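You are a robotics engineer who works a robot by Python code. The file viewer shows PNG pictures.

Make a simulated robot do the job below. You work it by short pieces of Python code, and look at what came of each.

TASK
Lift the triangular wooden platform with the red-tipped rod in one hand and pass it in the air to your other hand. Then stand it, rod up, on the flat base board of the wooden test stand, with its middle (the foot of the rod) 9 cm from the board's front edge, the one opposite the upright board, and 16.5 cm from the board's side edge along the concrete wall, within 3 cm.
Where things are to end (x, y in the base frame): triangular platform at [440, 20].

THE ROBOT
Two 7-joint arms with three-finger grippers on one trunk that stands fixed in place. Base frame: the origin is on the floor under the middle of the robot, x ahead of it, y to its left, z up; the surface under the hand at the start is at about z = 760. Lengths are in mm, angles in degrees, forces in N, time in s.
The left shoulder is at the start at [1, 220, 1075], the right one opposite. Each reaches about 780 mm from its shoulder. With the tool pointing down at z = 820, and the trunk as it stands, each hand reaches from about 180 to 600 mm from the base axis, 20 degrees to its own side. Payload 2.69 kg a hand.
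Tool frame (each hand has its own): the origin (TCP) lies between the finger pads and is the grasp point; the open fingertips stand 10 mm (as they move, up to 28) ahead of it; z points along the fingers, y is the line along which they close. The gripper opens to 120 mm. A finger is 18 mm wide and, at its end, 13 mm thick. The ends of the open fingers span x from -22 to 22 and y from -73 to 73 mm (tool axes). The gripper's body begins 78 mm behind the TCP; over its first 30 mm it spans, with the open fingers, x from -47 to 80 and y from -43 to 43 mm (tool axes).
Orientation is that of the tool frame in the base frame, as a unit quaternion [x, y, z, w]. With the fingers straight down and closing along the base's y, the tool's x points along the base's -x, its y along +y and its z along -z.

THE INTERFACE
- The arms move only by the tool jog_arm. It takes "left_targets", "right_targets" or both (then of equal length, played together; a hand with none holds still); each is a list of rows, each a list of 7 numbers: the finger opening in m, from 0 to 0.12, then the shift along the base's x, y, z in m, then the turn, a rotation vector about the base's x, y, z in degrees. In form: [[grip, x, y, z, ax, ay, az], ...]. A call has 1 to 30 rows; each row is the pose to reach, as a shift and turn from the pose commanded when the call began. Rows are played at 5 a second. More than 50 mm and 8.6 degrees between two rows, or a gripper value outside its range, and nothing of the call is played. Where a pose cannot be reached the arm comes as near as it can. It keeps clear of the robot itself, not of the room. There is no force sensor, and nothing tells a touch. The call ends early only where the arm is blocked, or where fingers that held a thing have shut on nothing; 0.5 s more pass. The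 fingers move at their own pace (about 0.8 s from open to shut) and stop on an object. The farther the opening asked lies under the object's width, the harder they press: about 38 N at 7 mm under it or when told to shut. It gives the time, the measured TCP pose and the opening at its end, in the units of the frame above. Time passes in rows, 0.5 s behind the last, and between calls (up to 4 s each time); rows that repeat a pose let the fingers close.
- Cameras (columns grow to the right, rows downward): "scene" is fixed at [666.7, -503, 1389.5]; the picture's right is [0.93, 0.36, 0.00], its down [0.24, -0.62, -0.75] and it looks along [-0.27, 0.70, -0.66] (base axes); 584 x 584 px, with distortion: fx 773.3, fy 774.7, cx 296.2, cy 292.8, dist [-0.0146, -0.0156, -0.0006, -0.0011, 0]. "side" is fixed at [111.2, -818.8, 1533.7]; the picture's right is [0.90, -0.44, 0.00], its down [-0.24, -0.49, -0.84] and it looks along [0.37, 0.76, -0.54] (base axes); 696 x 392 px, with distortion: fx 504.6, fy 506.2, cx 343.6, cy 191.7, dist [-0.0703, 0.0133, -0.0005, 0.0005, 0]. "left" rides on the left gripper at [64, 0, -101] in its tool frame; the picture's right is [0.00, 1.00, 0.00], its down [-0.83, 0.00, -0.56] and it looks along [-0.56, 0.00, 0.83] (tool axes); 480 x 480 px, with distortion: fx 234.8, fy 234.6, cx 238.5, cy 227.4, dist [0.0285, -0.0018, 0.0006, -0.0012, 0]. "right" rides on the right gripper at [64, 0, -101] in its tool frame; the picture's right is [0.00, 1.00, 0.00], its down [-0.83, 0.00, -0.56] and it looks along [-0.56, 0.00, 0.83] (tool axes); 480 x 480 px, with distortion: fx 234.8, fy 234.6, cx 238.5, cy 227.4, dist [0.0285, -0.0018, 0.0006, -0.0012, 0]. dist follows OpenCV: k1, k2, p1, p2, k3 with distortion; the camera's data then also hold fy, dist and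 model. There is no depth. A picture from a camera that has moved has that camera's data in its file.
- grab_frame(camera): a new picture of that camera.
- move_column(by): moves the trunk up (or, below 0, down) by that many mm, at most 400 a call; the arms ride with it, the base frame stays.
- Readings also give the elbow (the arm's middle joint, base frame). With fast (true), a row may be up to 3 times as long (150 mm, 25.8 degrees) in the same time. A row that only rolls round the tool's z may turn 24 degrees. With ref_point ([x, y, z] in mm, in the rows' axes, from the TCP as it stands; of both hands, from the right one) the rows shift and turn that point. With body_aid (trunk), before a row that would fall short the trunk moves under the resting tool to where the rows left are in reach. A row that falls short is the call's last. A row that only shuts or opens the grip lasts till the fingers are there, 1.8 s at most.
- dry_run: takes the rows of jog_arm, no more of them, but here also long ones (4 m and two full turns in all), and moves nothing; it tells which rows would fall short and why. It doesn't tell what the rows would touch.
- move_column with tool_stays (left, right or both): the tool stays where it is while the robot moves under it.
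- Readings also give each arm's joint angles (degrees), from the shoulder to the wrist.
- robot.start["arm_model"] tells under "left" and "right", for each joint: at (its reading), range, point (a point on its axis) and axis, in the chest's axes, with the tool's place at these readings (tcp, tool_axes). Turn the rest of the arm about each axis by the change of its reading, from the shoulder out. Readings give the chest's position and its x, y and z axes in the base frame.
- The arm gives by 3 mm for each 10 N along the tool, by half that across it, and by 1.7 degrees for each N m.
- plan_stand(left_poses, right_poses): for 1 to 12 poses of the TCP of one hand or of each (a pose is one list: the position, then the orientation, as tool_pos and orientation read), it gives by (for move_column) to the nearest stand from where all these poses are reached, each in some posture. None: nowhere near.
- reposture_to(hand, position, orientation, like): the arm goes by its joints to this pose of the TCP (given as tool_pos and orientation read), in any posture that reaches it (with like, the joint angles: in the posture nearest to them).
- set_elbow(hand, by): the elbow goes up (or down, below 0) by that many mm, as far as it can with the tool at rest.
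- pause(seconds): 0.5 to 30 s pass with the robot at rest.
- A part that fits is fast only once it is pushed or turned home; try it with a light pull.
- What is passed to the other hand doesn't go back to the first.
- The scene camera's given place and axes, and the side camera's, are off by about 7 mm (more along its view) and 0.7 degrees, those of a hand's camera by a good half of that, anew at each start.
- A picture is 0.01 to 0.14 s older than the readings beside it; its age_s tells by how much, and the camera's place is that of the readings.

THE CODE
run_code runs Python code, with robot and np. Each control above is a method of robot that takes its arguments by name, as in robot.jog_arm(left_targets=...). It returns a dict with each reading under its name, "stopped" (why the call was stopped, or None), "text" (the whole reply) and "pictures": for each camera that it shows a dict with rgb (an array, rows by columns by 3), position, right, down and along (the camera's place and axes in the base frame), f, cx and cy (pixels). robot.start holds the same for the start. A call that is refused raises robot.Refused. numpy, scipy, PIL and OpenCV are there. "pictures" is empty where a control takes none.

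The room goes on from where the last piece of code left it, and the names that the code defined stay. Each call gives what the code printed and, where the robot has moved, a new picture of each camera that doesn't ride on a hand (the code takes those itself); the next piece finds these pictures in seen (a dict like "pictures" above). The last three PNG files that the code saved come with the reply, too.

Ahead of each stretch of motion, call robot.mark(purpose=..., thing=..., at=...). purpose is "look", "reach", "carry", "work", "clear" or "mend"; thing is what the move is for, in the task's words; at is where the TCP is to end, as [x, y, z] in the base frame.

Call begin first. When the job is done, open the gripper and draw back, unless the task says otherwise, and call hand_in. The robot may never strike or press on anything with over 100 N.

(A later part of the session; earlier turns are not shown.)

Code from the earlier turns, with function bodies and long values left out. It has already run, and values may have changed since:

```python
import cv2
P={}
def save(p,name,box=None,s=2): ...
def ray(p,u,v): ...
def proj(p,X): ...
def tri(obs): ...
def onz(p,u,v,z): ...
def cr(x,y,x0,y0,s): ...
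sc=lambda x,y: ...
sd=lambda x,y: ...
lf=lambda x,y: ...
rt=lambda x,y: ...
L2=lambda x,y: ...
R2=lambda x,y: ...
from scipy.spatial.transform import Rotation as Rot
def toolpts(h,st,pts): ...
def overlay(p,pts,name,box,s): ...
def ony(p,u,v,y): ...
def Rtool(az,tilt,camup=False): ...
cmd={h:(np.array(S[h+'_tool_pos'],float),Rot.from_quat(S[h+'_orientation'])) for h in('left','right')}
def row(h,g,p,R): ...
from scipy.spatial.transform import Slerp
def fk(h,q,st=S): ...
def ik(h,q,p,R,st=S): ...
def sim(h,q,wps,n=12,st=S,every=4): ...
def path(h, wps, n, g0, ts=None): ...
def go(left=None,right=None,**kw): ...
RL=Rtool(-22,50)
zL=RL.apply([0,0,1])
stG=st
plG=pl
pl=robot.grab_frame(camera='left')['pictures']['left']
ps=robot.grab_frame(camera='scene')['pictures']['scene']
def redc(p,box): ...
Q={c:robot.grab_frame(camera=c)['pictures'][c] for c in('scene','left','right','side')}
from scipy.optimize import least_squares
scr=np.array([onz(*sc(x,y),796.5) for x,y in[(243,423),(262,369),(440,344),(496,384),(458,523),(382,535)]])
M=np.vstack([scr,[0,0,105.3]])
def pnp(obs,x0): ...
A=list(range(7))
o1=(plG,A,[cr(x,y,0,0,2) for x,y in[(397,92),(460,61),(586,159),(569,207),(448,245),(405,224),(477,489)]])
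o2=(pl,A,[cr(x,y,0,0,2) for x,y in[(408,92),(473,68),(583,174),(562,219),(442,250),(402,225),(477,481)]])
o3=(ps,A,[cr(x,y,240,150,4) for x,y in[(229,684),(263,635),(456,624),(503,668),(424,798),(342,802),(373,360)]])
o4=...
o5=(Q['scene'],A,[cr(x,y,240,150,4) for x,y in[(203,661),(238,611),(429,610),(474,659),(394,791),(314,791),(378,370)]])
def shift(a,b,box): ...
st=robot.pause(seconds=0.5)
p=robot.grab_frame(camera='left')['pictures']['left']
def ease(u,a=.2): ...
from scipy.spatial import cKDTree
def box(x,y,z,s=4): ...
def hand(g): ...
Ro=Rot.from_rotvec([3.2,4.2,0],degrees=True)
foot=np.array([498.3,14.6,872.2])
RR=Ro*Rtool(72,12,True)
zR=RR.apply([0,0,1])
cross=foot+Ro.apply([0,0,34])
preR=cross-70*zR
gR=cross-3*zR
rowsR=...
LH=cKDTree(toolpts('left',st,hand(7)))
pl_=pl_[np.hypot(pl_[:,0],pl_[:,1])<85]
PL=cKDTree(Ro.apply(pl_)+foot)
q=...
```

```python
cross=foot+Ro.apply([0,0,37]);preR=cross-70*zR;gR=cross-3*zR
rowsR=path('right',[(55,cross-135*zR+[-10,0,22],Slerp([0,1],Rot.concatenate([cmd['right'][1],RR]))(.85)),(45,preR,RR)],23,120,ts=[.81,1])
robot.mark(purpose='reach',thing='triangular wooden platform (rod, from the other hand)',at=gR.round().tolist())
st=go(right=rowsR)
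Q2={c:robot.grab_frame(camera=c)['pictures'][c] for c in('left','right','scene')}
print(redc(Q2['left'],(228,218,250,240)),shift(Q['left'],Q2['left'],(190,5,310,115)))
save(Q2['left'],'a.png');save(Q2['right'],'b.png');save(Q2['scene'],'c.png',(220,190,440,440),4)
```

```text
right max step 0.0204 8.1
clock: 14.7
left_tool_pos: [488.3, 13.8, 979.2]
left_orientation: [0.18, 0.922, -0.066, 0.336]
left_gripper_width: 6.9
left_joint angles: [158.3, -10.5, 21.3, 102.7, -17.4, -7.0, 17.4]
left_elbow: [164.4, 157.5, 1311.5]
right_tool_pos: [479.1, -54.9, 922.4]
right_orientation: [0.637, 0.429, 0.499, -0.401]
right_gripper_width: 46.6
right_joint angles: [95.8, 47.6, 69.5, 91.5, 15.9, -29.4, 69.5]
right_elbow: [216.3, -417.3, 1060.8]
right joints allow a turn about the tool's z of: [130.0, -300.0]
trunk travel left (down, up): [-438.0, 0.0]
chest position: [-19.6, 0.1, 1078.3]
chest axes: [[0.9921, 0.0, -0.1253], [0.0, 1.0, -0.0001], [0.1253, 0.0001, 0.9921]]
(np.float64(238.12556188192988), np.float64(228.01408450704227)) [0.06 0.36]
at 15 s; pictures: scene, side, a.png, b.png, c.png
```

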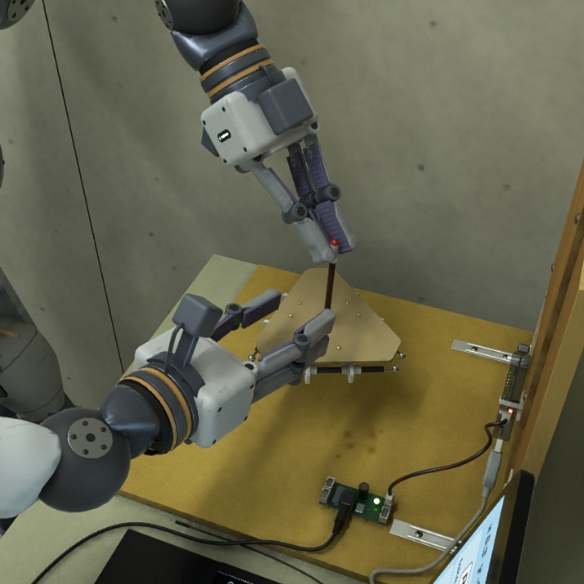

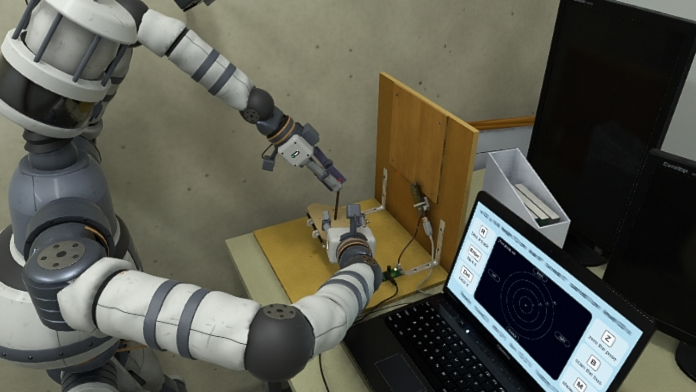

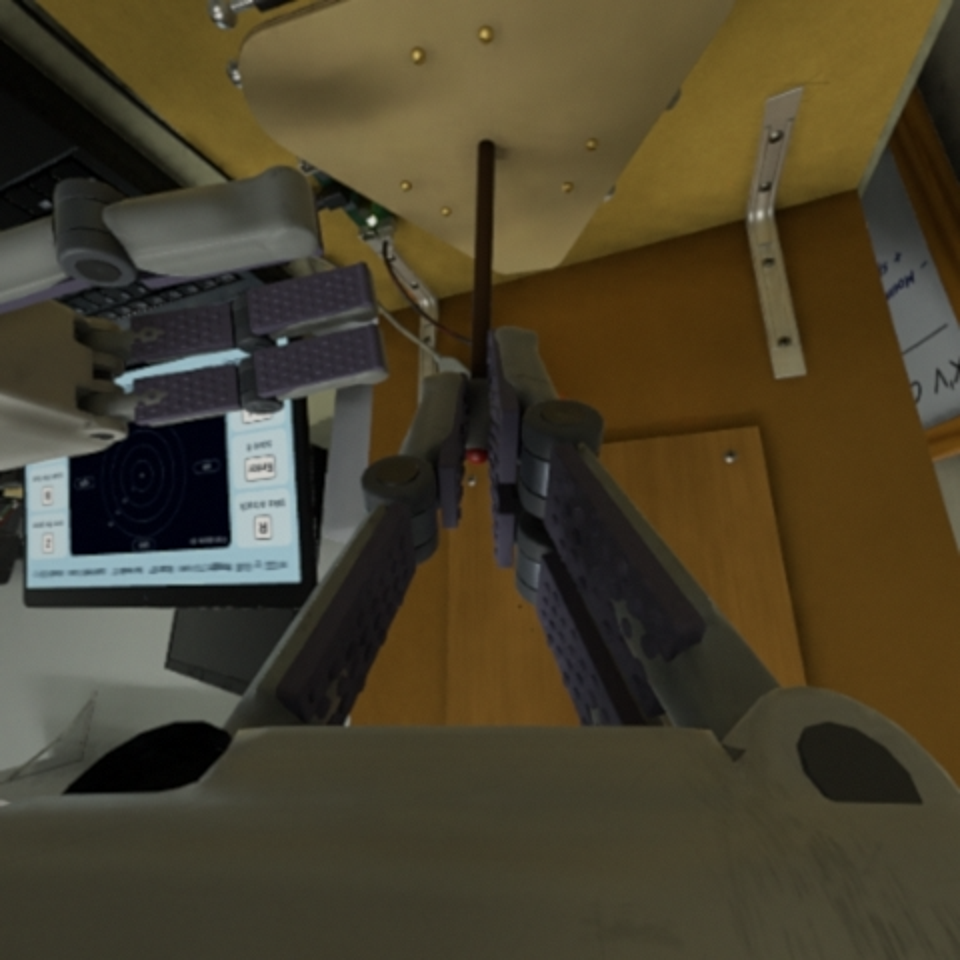

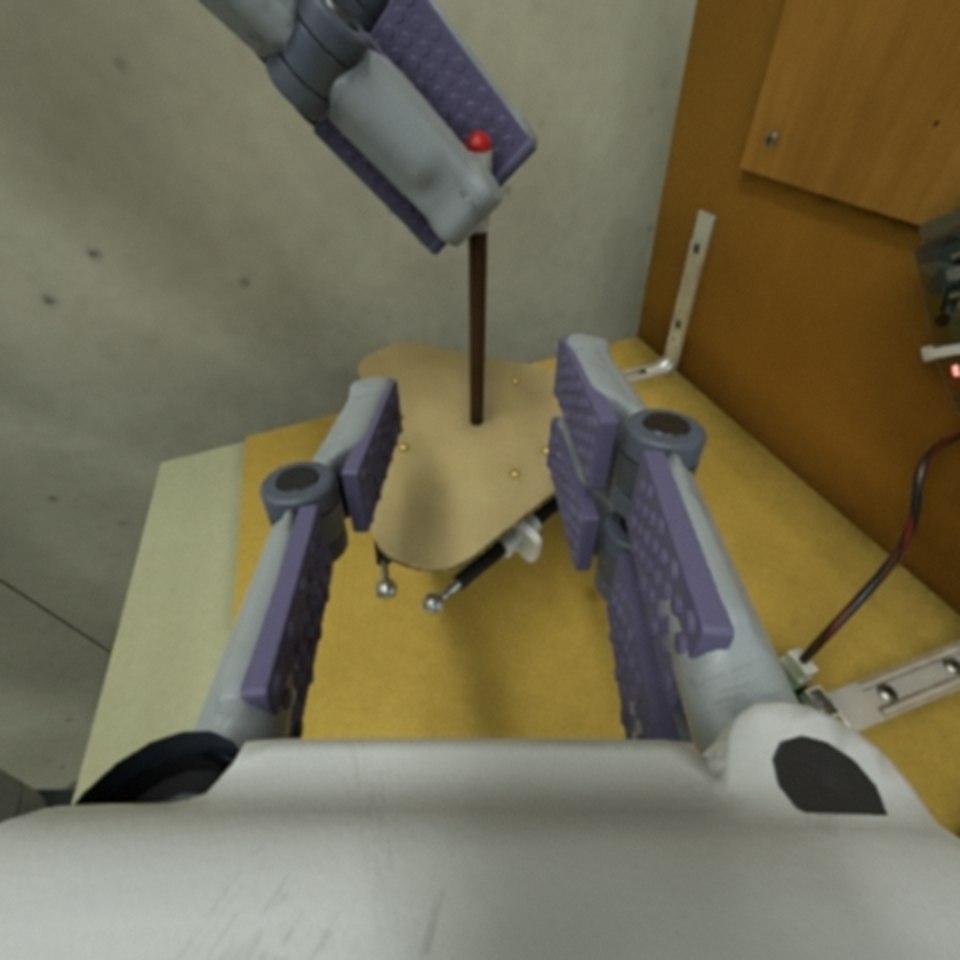

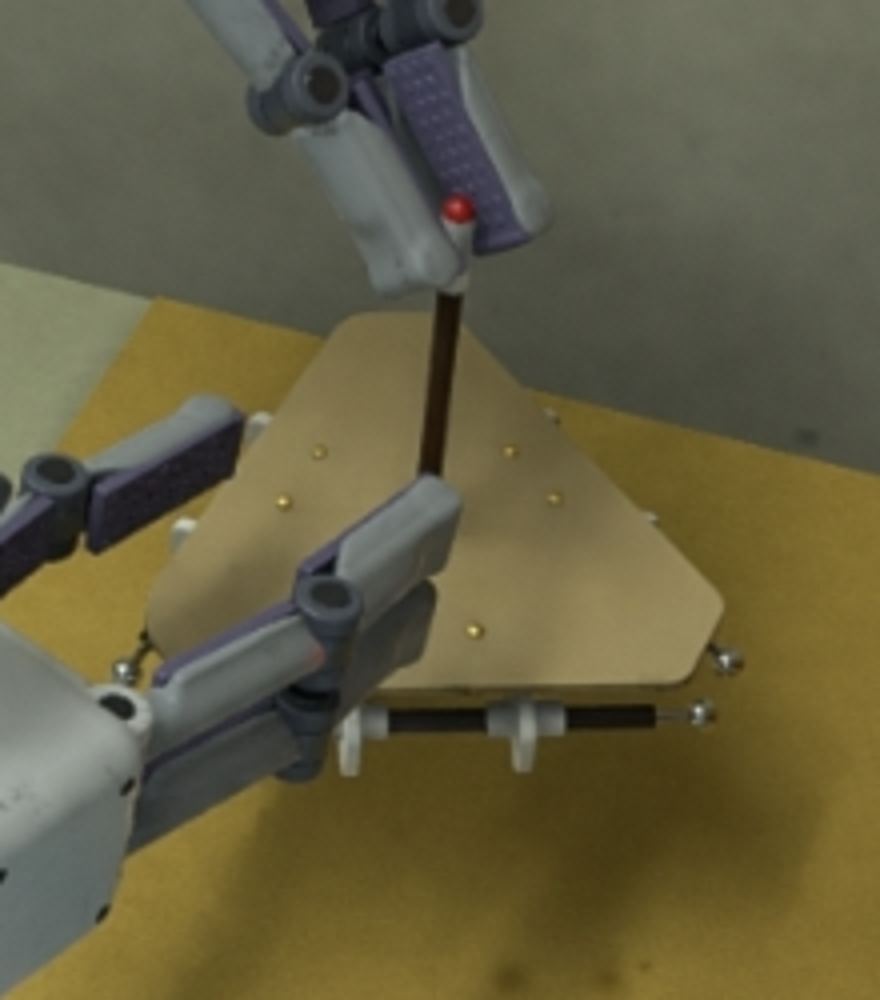

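```python
c2=lambda L:[cr(x,y,0,0,2) for x,y in L]
oL=(Q2['left'],A,c2([(418,55),(486,34),(592,144),(568,187),(446,211),(406,186),(476,456)]))
oR=(Q2['right'],[0,2,4,5,6],c2([(404,447),(515,381),(546,451),(515,473),(478,141)]))
x,e=pnp([oL,oR],np.r_[foot,3,4,-7]);print(x.round(1),e)
Ro2=Rot.from_rotvec(x[3:],degrees=True);rod2=x[:3]+Ro2.apply([[0,0,0],[0,0,37],[0,0,105.3]])
print(Rot.from_quat(st['right_orientation']).inv().apply(rod2-st['right_tool_pos']).round(1))
print(RR.inv().apply(rod2-cmd['right'][0]).round(1))
print('upper finger tip corner',tri([(Q2['left'],*c2([(380,368)])[0]),(Q2['right'],*c2([(561,339)])[0])]),RR.apply([22,23.3,27])+cmd['right'][0])
```

```text
[500.1  12.9 868.5   2.3   2.9  -9.7] 12.558381102375762
[[-40.1   3.4  79.5]
 [ -3.9   2.5  71.9]
 [ 62.9   0.8  57.7]]
[[-39.8   2.6  77.3]
 [ -3.6   1.5  69.7]
 [ 63.2  -0.4  55.7]]
upper finger tip corner (array([512.5, -34.6, 934.2]), [3.2, 3.2]) [513.69770522 -31.92557233 936.20914847]
at 15 s; pictures: none, as the robot has not moved
```

```python
x,e=pnp([oL],np.r_[foot,3,4,-7]);print(x.round(1),e)
U=proj(Q2['right'],Rot.from_rotvec(x[3:],degrees=True).apply(M)+x[:3]);print((U*2+.5).round())
idx=[int(np.argmin(np.linalg.norm(U-u,axis=1))) for u in oR[2]];print(idx)
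oR=(oR[0],idx,oR[2])
for o in([oL,oR],[oR]):
    x,e=pnp(o,np.r_[foot,3,4,-7]);print(x.round(1),e)
    Ro2=Rot.from_rotvec(x[3:],degrees=True);rod2=x[:3]+Ro2.apply([[0,0,0],[0,0,37],[0,0,105.3]])
    print(Rot.from_quat(st['right_orientation']).inv().apply(rod2-st['right_tool_pos']).round(1))
    print(RR.inv().apply(rod2-cmd['right'][0]).round(1))
```

```text
[497.7  14.8 872.4   3.5   4.3  -6.7] 0.5311583432988982
[[406. 437.]
 [400. 407.]
 [480. 364.]
 [517. 370.]
 [550. 438.]
 [518. 462.]
 [482. 119.]]
[0, 3, 4, 5, 6]
[498.4  13.8 869.7   3.4   3.7  -7.5] 4.874863103730348
[[-39.    1.4  79.7]
 [ -2.9   1.2  71.5]
 [ 63.7   0.8  56.4]]
[[-38.7   0.6  77.4]
 [ -2.6   0.2  69.3]
 [ 64.1  -0.5  54.4]]
[495.8  13.7 867.6   3.    4.4  -7.3] 0.498752276333704
[[-41.4  -0.9  79.1]
 [ -5.3  -0.7  71.3]
 [ 61.5  -0.4  56.9]]
[[-41.1  -1.7  76.9]
 [ -5.   -1.7  69.2]
 [ 61.8  -1.6  54.9]]
at 15 s; pictures: none, as the robot has not moved
```

```python
gR=cmd['right'][0]+RR.apply([-2.5,-0.2,68])
rows=path('right',[(26,gR,RR)],7,45)
rows+=[[0.0]+rows[-1][1:]]
st=go(right=rows)
Q3={c:robot.grab_frame(camera=c)['pictures'][c] for c in('left','right','scene')}
save(Q3['left'],'a.png');save(Q3['right'],'b.png');save(Q3['scene'],'c.png',(220,190,440,440),4)
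```

```text
right max step 0.0122 0.0
clock: 17.2
left_tool_pos: [488.1, 13.7, 979.2]
left_orientation: [0.18, 0.922, -0.066, 0.336]
left_gripper_width: 6.9
left_joint angles: [158.3, -10.4, 21.3, 102.7, -17.5, -7.1, 17.4]
left_elbow: [159.1, 157.2, 1310.7]
right_tool_pos: [499.6, 11.1, 907.1]
right_orientation: [0.636, 0.43, 0.497, -0.405]
right_gripper_width: 5.0
right_joint angles: [92.0, 35.8, 72.3, 83.8, 18.8, -25.5, 67.6]
right_elbow: [249.6, -367.5, 1045.0]
right joints allow a turn about the tool's z of: [130.0, -300.0]
trunk travel left (down, up): [-438.0, 0.0]
chest position: [-19.7, 0.0, 1078.3]
chest axes: [[0.9921, 0.0, -0.1252], [0.0, 1.0, 0.0], [0.1252, 0.0, 0.9921]]
at 17 s; pictures: scene, side, a.png, b.png, c.png
```

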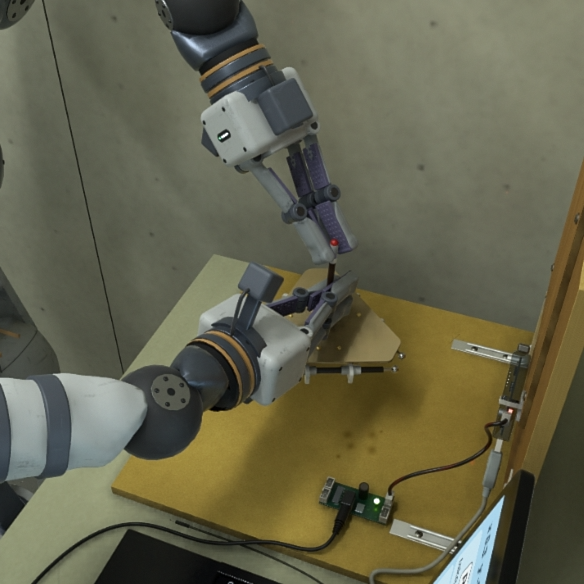

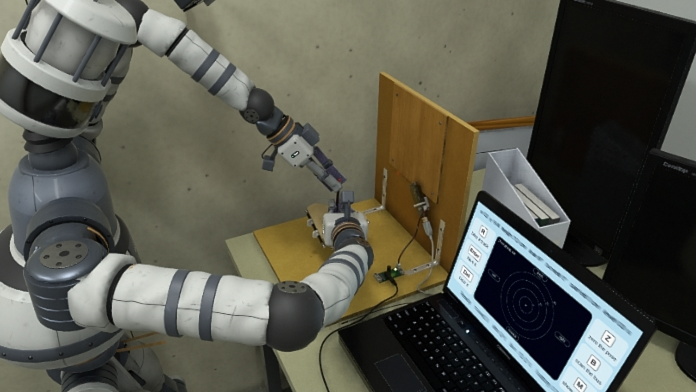

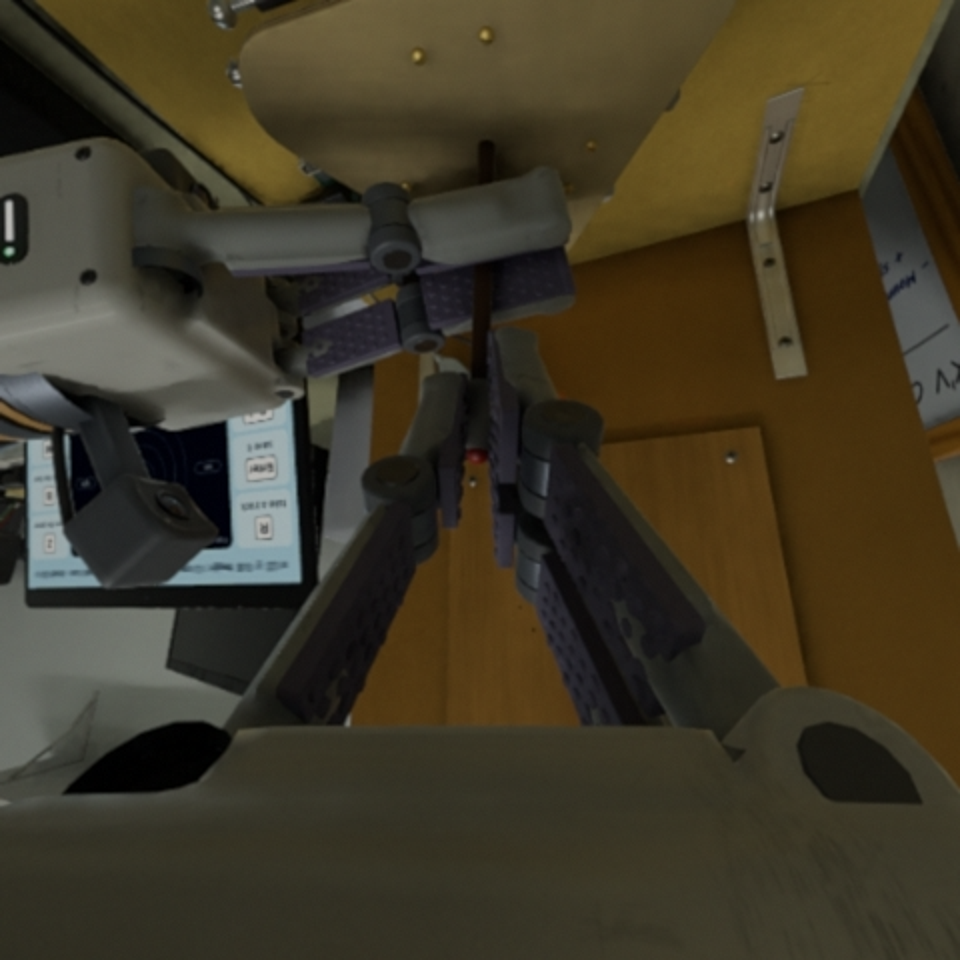

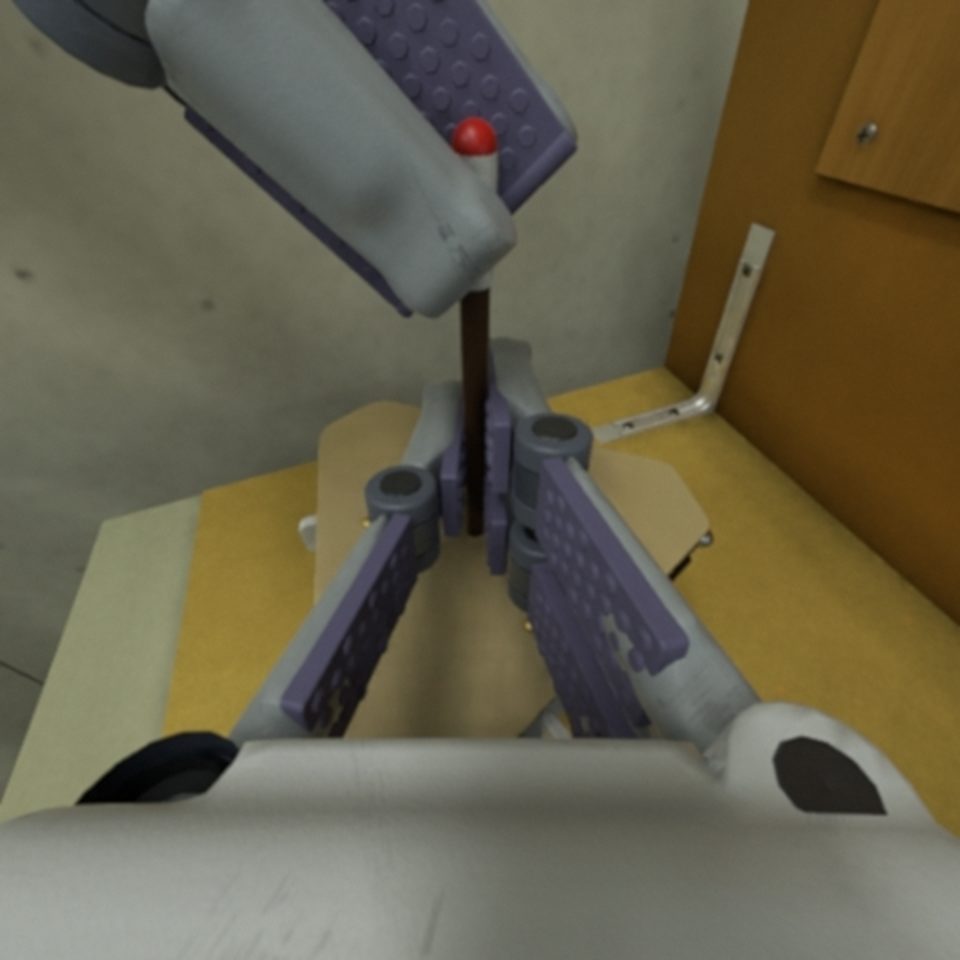

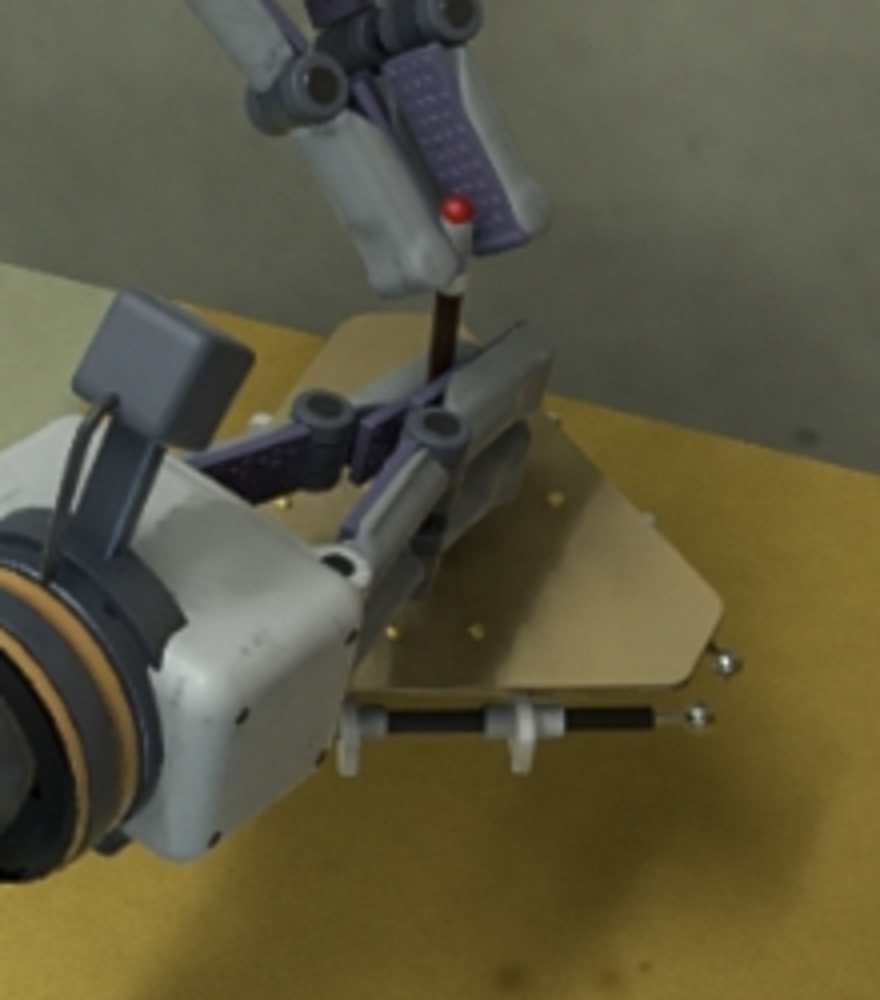

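```python
p0=cmd['left'][0];RL2=Rtool(-12,52);endL=p0+[-25,72,42]
wps=[(45,p0-32*zL,RL),(45,endL,RL2)]
q=sim('left',st['left_joint angles'],[(w[1],w[2]) for w in wps],st=st,every=6)
rows=[[.045,0,0,0,0,0,0]]+path('left',wps,9,45)
RH=cKDTree(np.vstack([toolpts('right',st,hand(6)),np.linspace([497.7,14.8,872],[506,8,981],50)]))
dm=[RH.query((Rot.from_rotvec(r_[4:],degrees=True)*cmd['left'][1]).apply(hand(45))+p0+1000*np.array(r_[1:4]))[0].min().round() for r_ in rows];print(dm)
d=robot.dry_run(left_targets=rows)['text'];print(d)
assert 'every row is in reach' in d and fk('left',q,st)[2][3][1]<225 and min(dm)>8
robot.mark(purpose='clear',thing='triangular wooden platform',at=endL.round().tolist())
st=go(left=rows)
Q4={c:robot.grab_frame(camera=c)['pictures'][c] for c in('scene','side','left','right')}
save(Q4['left'],'a.png');save(Q4['right'],'b.png');save(Q4['scene'],'c.png',(220,190,440,440),4)
```

```text
[161.  -9.  22. 104. -18.  -8.  17.] elbow [ 151.  164. 1320.] wrist [ 349.   71. 1161.]
   [163.  -8.  23. 106. -18. -10.  17.] elbow [ 140.  170. 1328.] wrist [ 341.   75. 1173.]
   [166.  -7.  20. 108. -17. -12.  18.] elbow [ 128.  177. 1335.] wrist [ 337.   95. 1184.]
   [169.  -5.  17. 110. -16. -14.  20.] elbow [ 117.  184. 1341.] wrist [ 334.  115. 1196.]
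left max step 0.0163 2.8
[np.float64(16.0), np.float64(20.0), np.float64(21.0), np.float64(25.0), np.float64(26.0), np.float64(27.0), np.float64(32.0), np.float64(38.0), np.float64(47.0), np.float64(51.0)]
every row is in reach
clock: 20.3
left_tool_pos: [464.8, 86.2, 1023.2]
left_orientation: [0.1, 0.941, -0.036, 0.322]
left_gripper_width: 44.7
left_joint angles: [169.3, -4.9, 17.0, 110.0, -15.3, -14.2, 18.9]
left_elbow: [117.8, 185.9, 1341.2]
right_tool_pos: [499.7, 11.0, 906.8]
right_orientation: [0.636, 0.43, 0.496, -0.404]
right_gripper_width: 5.0
right_joint angles: [92.0, 35.7, 72.4, 83.8, 18.7, -25.5, 67.5]
right_elbow: [249.6, -367.5, 1045.0]
left joints allow a turn about the tool's z of: [240.0, -160.0]
trunk travel left (down, up): [-438.0, 0.0]
chest position: [-19.7, 0.0, 1078.3]
chest axes: [[0.9921, 0.0, -0.1253], [0.0, 1.0, 0.0], [0.1253, 0.0, 0.9921]]
at 20 s; pictures: scene, side, a.png, b.png, c.png
```

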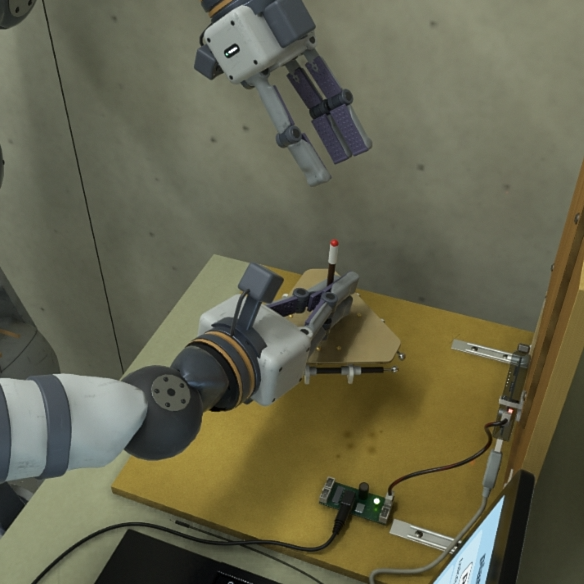

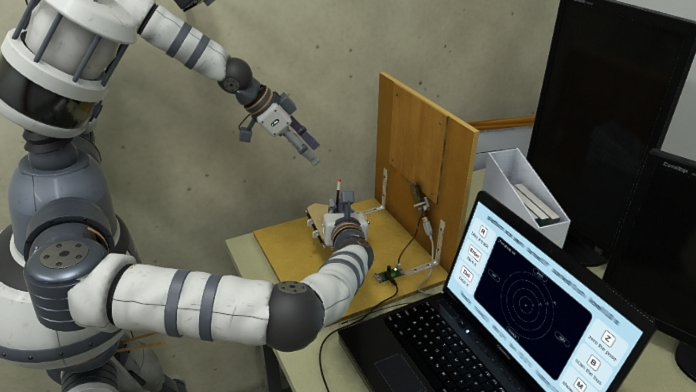

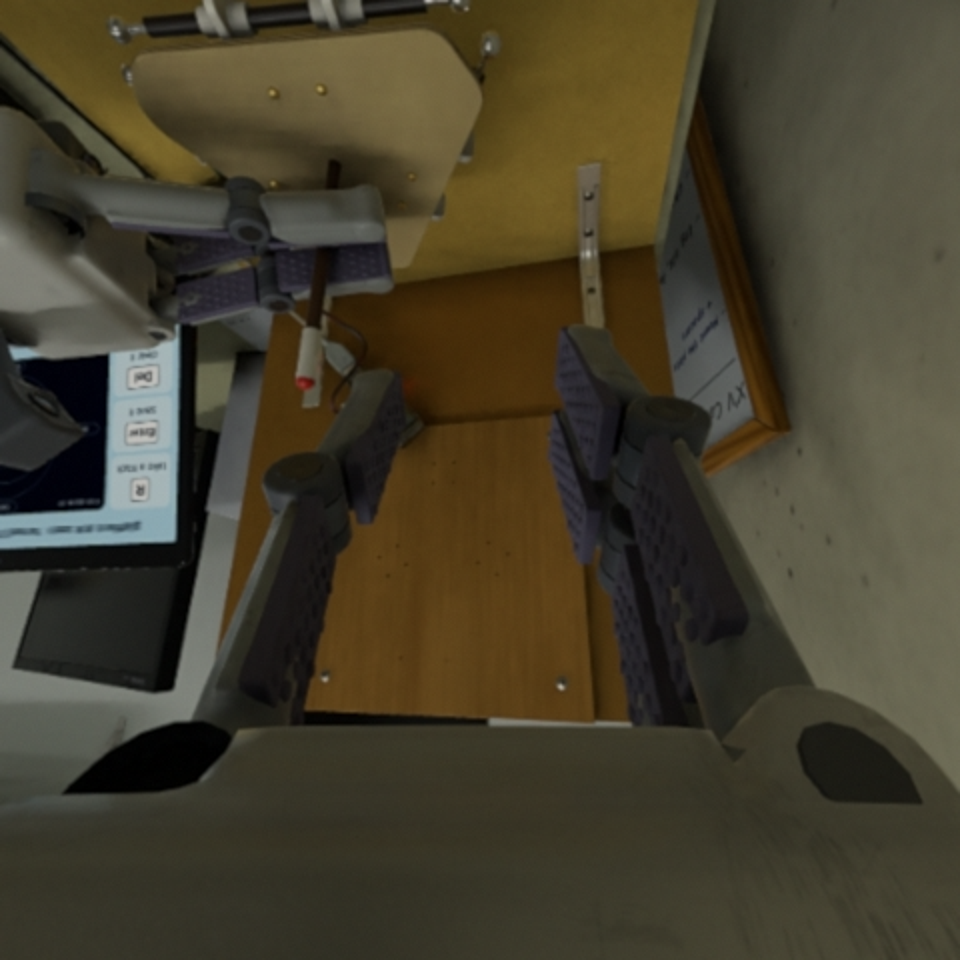

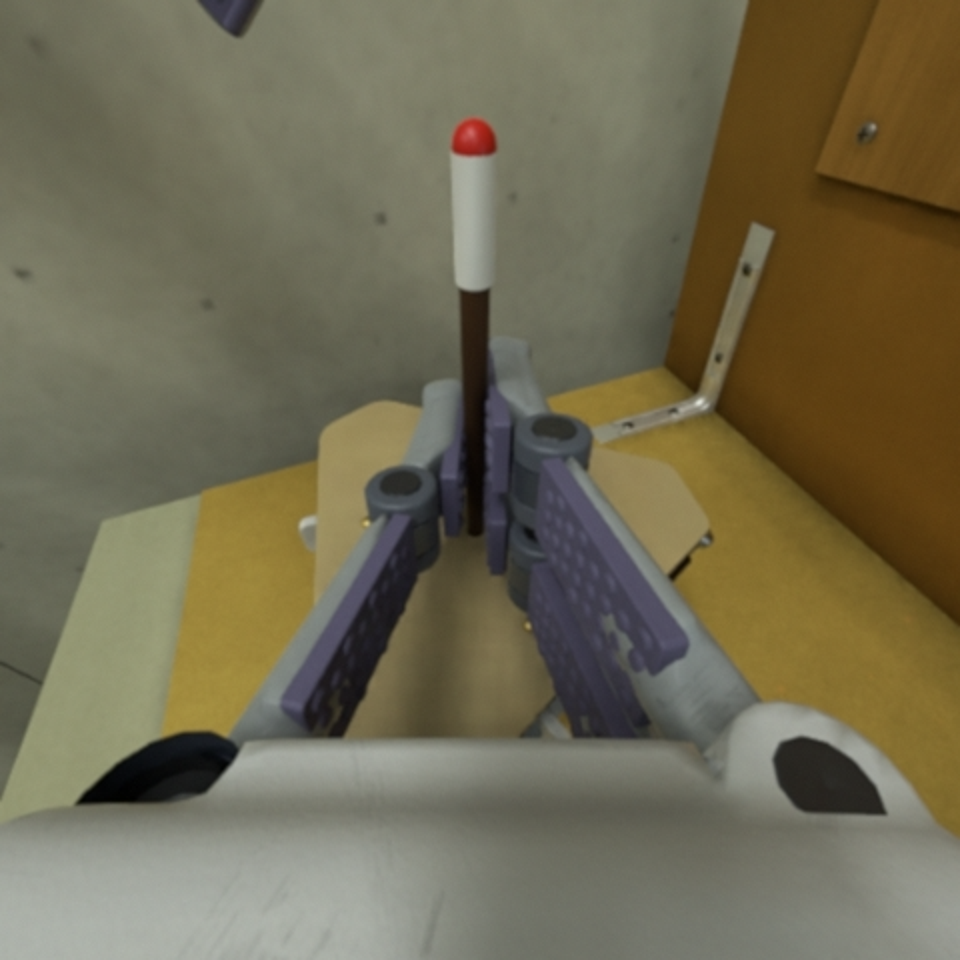

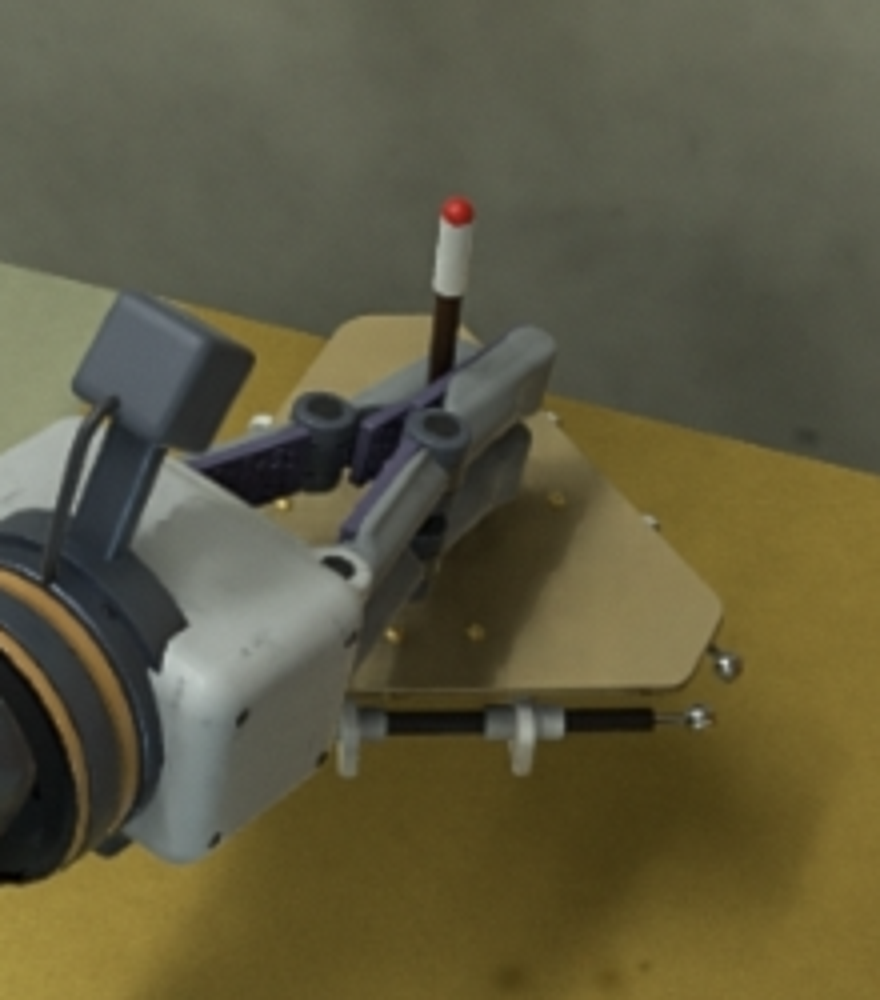

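```python
oL=(Q4['left'],[0,1,2,5,6],c2([(273,93),(321,89),(412,176),(274,184),(304,383)]))
oS=(Q4['scene'],[0,3,4,5,6],[cr(x,y,220,190,4) for x,y in[(283,504),(557,499),(476,631),(392,634),(458,212)]])
oS0=(P['scene'],A,[sc(x,y)[1:] for x,y in[(243,423),(262,369),(440,344),(496,384),(458,523),(382,535),(426,128)]])
print('scene at start',pnp([oS0],np.r_[592,20,796,0,0,0.])[0].round(1).tolist())
for o in([oS],[oL,oS],[oL]):
    x,e=pnp(o,np.r_[foot,3,4,-7]);print(x.round(1),e)
```

```text
scene at start [593.8, 21.0, 794.8, 0.1, 0.0, -0.0]
[498.4  14.9 872.4   3.9   4.6  -7.5] 0.33989615726596867
[497.2  15.2 871.2   3.7   4.6  -6.5] 1.5284116906142344
[496.6  15.  871.6   3.4   4.   -6.8] 0.21728173098421166
at 20 s; pictures: none, as the robot has not moved
```

```python
footN=np.array([497.2,15.,871.8]);RoN=Rot.from_rotvec([3.5,4.3,-6.8],degrees=True)
up=RoN.apply([0,0,1]);ax=np.cross(up,[0,0,1]);D=Rot.from_rotvec(ax/np.linalg.norm(ax)*np.arccos(up[2]))
footG=np.array([440,20,795.8])
pG=footG+D.apply(cmd['right'][0]-footN);RG=D*cmd['right'][1]
print(pG,'hand min z',(RG.apply(hand(45))+pG)[:,2].min())
rows=path('right',[(0,pG+[3,0,26],RG),(0,pG+[0,0,6],RG),(0,pG,RG)],15,0,ts=[.58,.82,1])
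d=robot.dry_run(right_targets=rows)['text'];print(d);assert 'every row is in reach' in d
robot.mark(purpose='carry',thing='triangular wooden platform',at=pG.round().tolist())
st=go(right=rows)
Q5={c:robot.grab_frame(camera=c)['pictures'][c] for c in('scene','side','left','right')}
save(Q5['side'],'a.png',(240,180,400,320),6);save(Q5['right'],'b.png');save(Q5['scene'],'c.png',(150,250,350,450),5)
print(redc(Q4['right'],(220,50,260,90)),redc(Q5['right'],(220,50,260,90)))
```

```text
[440.18318035  17.6703548  831.29510873] hand min z 794.5217585099244
right max step 0.013 1.1
every row is in reach
clock: 23.3
left_tool_pos: [464.7, 86.2, 1023.4]
left_orientation: [0.1, 0.94, -0.036, 0.323]
left_gripper_width: 44.7
left_joint angles: [169.3, -5.0, 17.0, 110.0, -15.4, -14.2, 18.9]
left_elbow: [117.8, 185.9, 1341.2]
right_tool_pos: [440.6, 17.2, 832.2]
right_orientation: [0.63, 0.46, 0.507, -0.368]
right_gripper_width: 5.0
right_joint angles: [77.0, 40.0, 79.4, 94.3, 16.2, -15.3, 51.5]
right_elbow: [226.6, -387.1, 988.0]
right joints allow a turn about the tool's z of: [160.0, -290.0]
trunk travel left (down, up): [-438.0, 0.0]
chest position: [-19.9, 0.0, 1078.4]
chest axes: [[0.9922, 0.0, -0.1248], [0.0, 1.0, 0.0], [0.1248, 0.0, 0.9922]]
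(np.float64(236.41258090479226), np.float64(68.60608169288038)) (np.float64(236.47918714280513), np.float64(68.54127989516218))
at 23 s; pictures: scene, side, a.png, b.png, c.png
```

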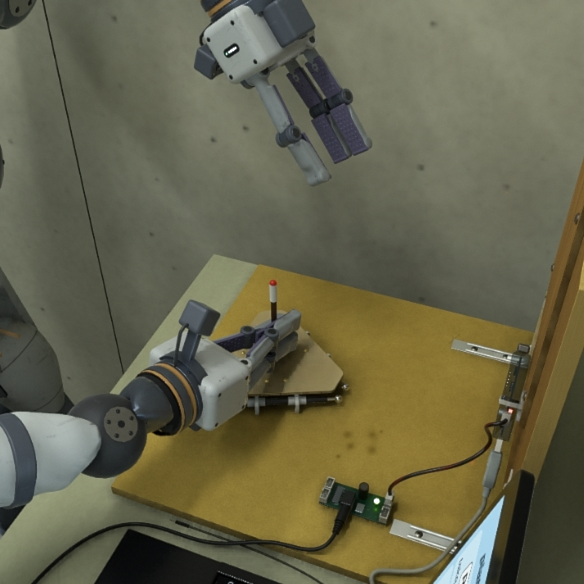

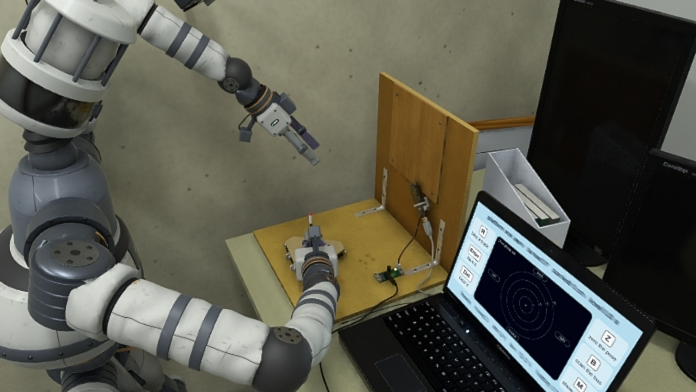

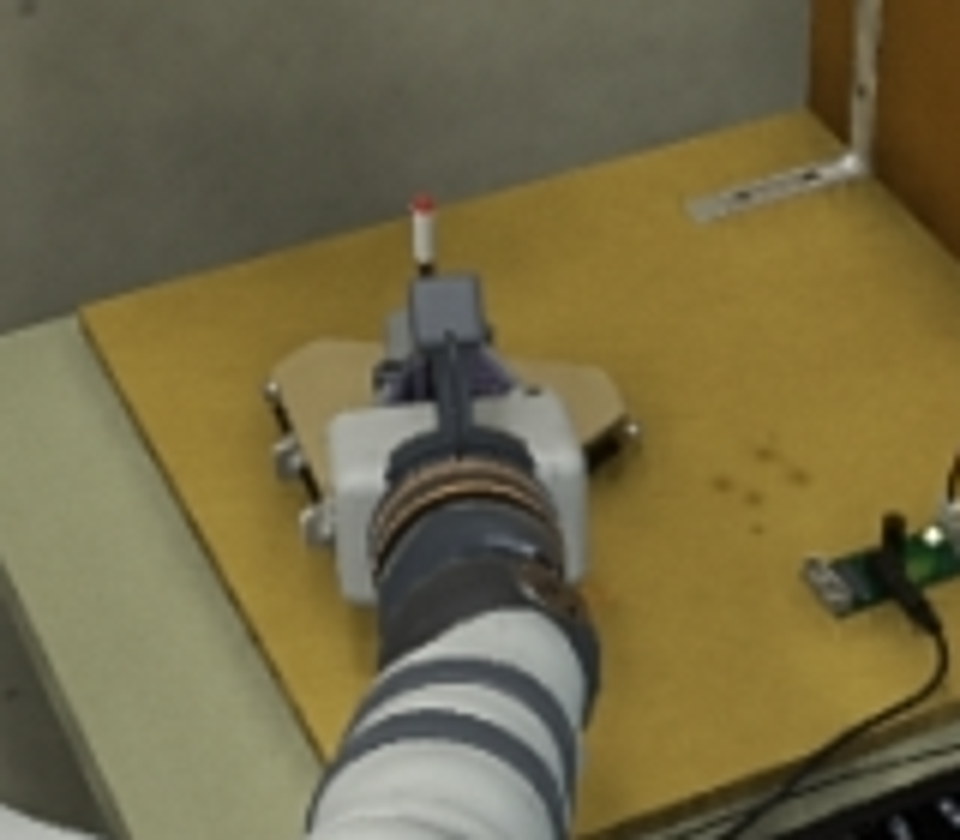

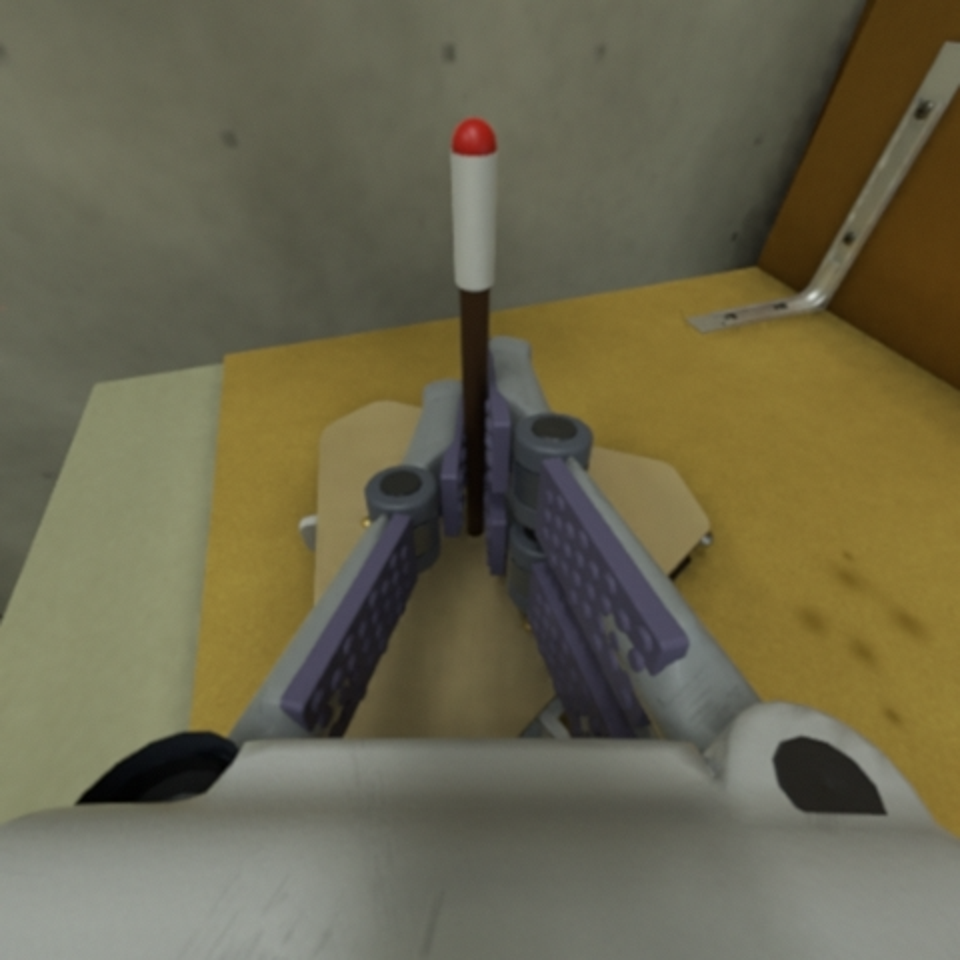

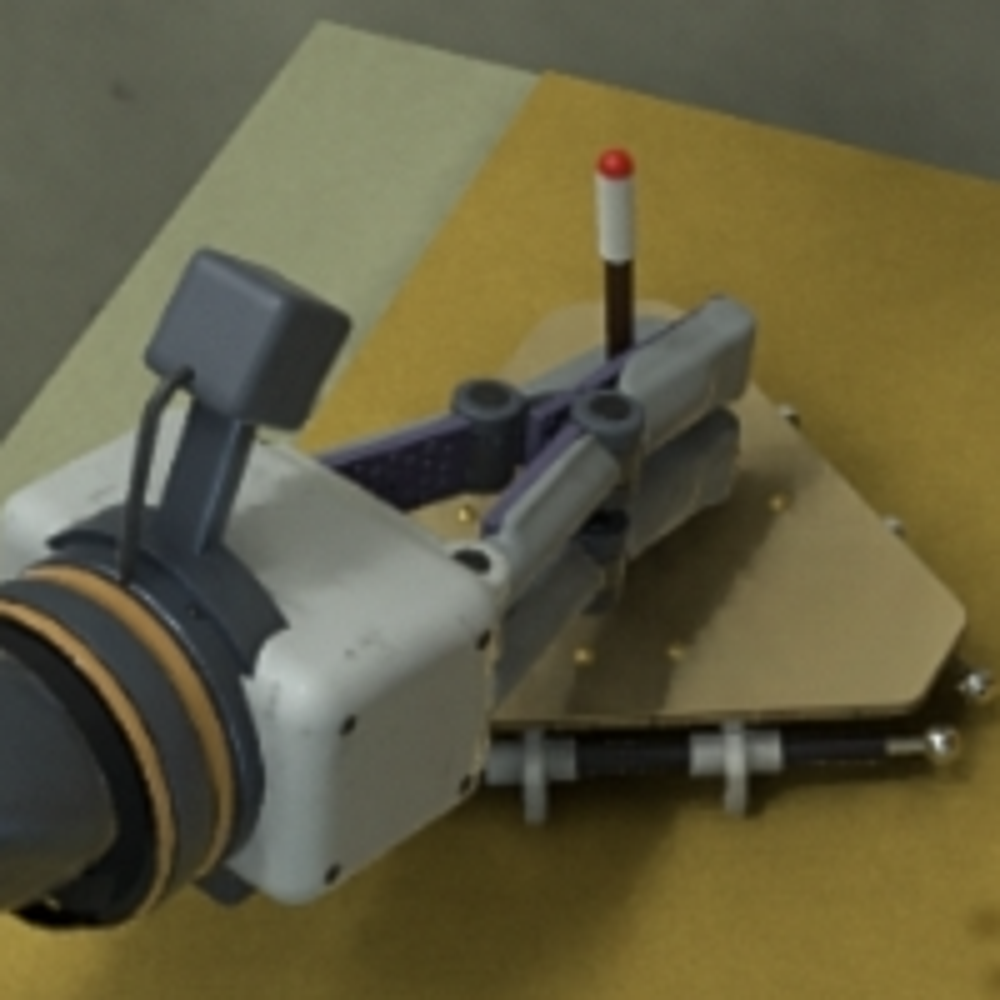

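```python
print('start',tri([(P['scene'],*redc(P['scene'],(416,312,436,332))),(P['side'],*cr(366,191,320,170,7))]))
print('now',tri([(Q5['scene'],*redc(Q5['scene'],(263,272,283,292))),(Q5['side'],*cr(422,204,240,180,6))]))
oS=(Q5['scene'],[0,3,4,5,6],[cr(x,y,150,250,5) for x,y in[(465,514),(779,503),(676,654),(583,657),(616,165)]])
print(pnp([oS],np.r_[440,20,796,0,0,-7.])[0].round(1).tolist())
```

```text
start (array([593.6,  22.2, 899. ]), [0.1, 0.1])
now (array([440.3,  23.5, 898.6]), [0.3, 0.3])
[442.1, 18.5, 798.1, 0.5, 0.5, -7.7]
at 23 s; pictures: none, as the robot has not moved
```

```python
zG=RG.apply([0,0,1]);endR=pG-125*zG+[0,0,70]
rows=[[.05,0,0,0,0,0,0]]+path('right',[(50,pG-50*zG+[0,0,10],RG),(50,endR,RG)],10,50)
d=robot.dry_run(right_targets=rows)['text'];print(d,endR);assert 'every row is in reach' in d
robot.mark(purpose='clear',thing='triangular wooden platform',at=endR.round().tolist())
st=go(right=rows)
Q6={c:robot.grab_frame(camera=c)['pictures'][c] for c in('scene','side','right')}
save(Q6['right'],'b.png');save(Q6['scene'],'c.png',(150,250,350,450),5)
print(redc(Q5['scene'],(263,272,283,292)),redc(Q6['scene'],(263,272,283,292)))
```

```text
right max step 0.0206 0.0
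every row is in reach [402.40728433 -98.34503971 928.46880774]
clock: 26.6
left_tool_pos: [464.7, 86.2, 1023.2]
left_orientation: [0.1, 0.941, -0.036, 0.322]
left_gripper_width: 44.7
left_joint angles: [169.3, -5.0, 17.0, 110.0, -15.4, -14.2, 18.9]
left_elbow: [117.8, 185.9, 1341.2]
right_tool_pos: [401.2, -99.2, 926.2]
right_orientation: [0.631, 0.459, 0.507, -0.367]
right_gripper_width: 50.2
right_joint angles: [102.4, 64.8, 63.3, 112.6, 10.3, -23.9, 66.0]
right_elbow: [150.0, -472.5, 1073.9]
right joints allow a turn about the tool's z of: [150.0, -290.0]
trunk travel left (down, up): [-438.0, 0.0]
chest position: [-19.8, 0.0, 1078.3]
chest axes: [[0.9921, 0.0, -0.1251], [0.0, 1.0, 0.0], [0.1251, 0.0, 0.9921]]
(np.float64(272.66557867537057), np.float64(282.32734938120495)) (np.float64(272.36575607064015), np.float64(281.88093267108167))
at 27 s; pictures: scene, side, b.png, c.png
```

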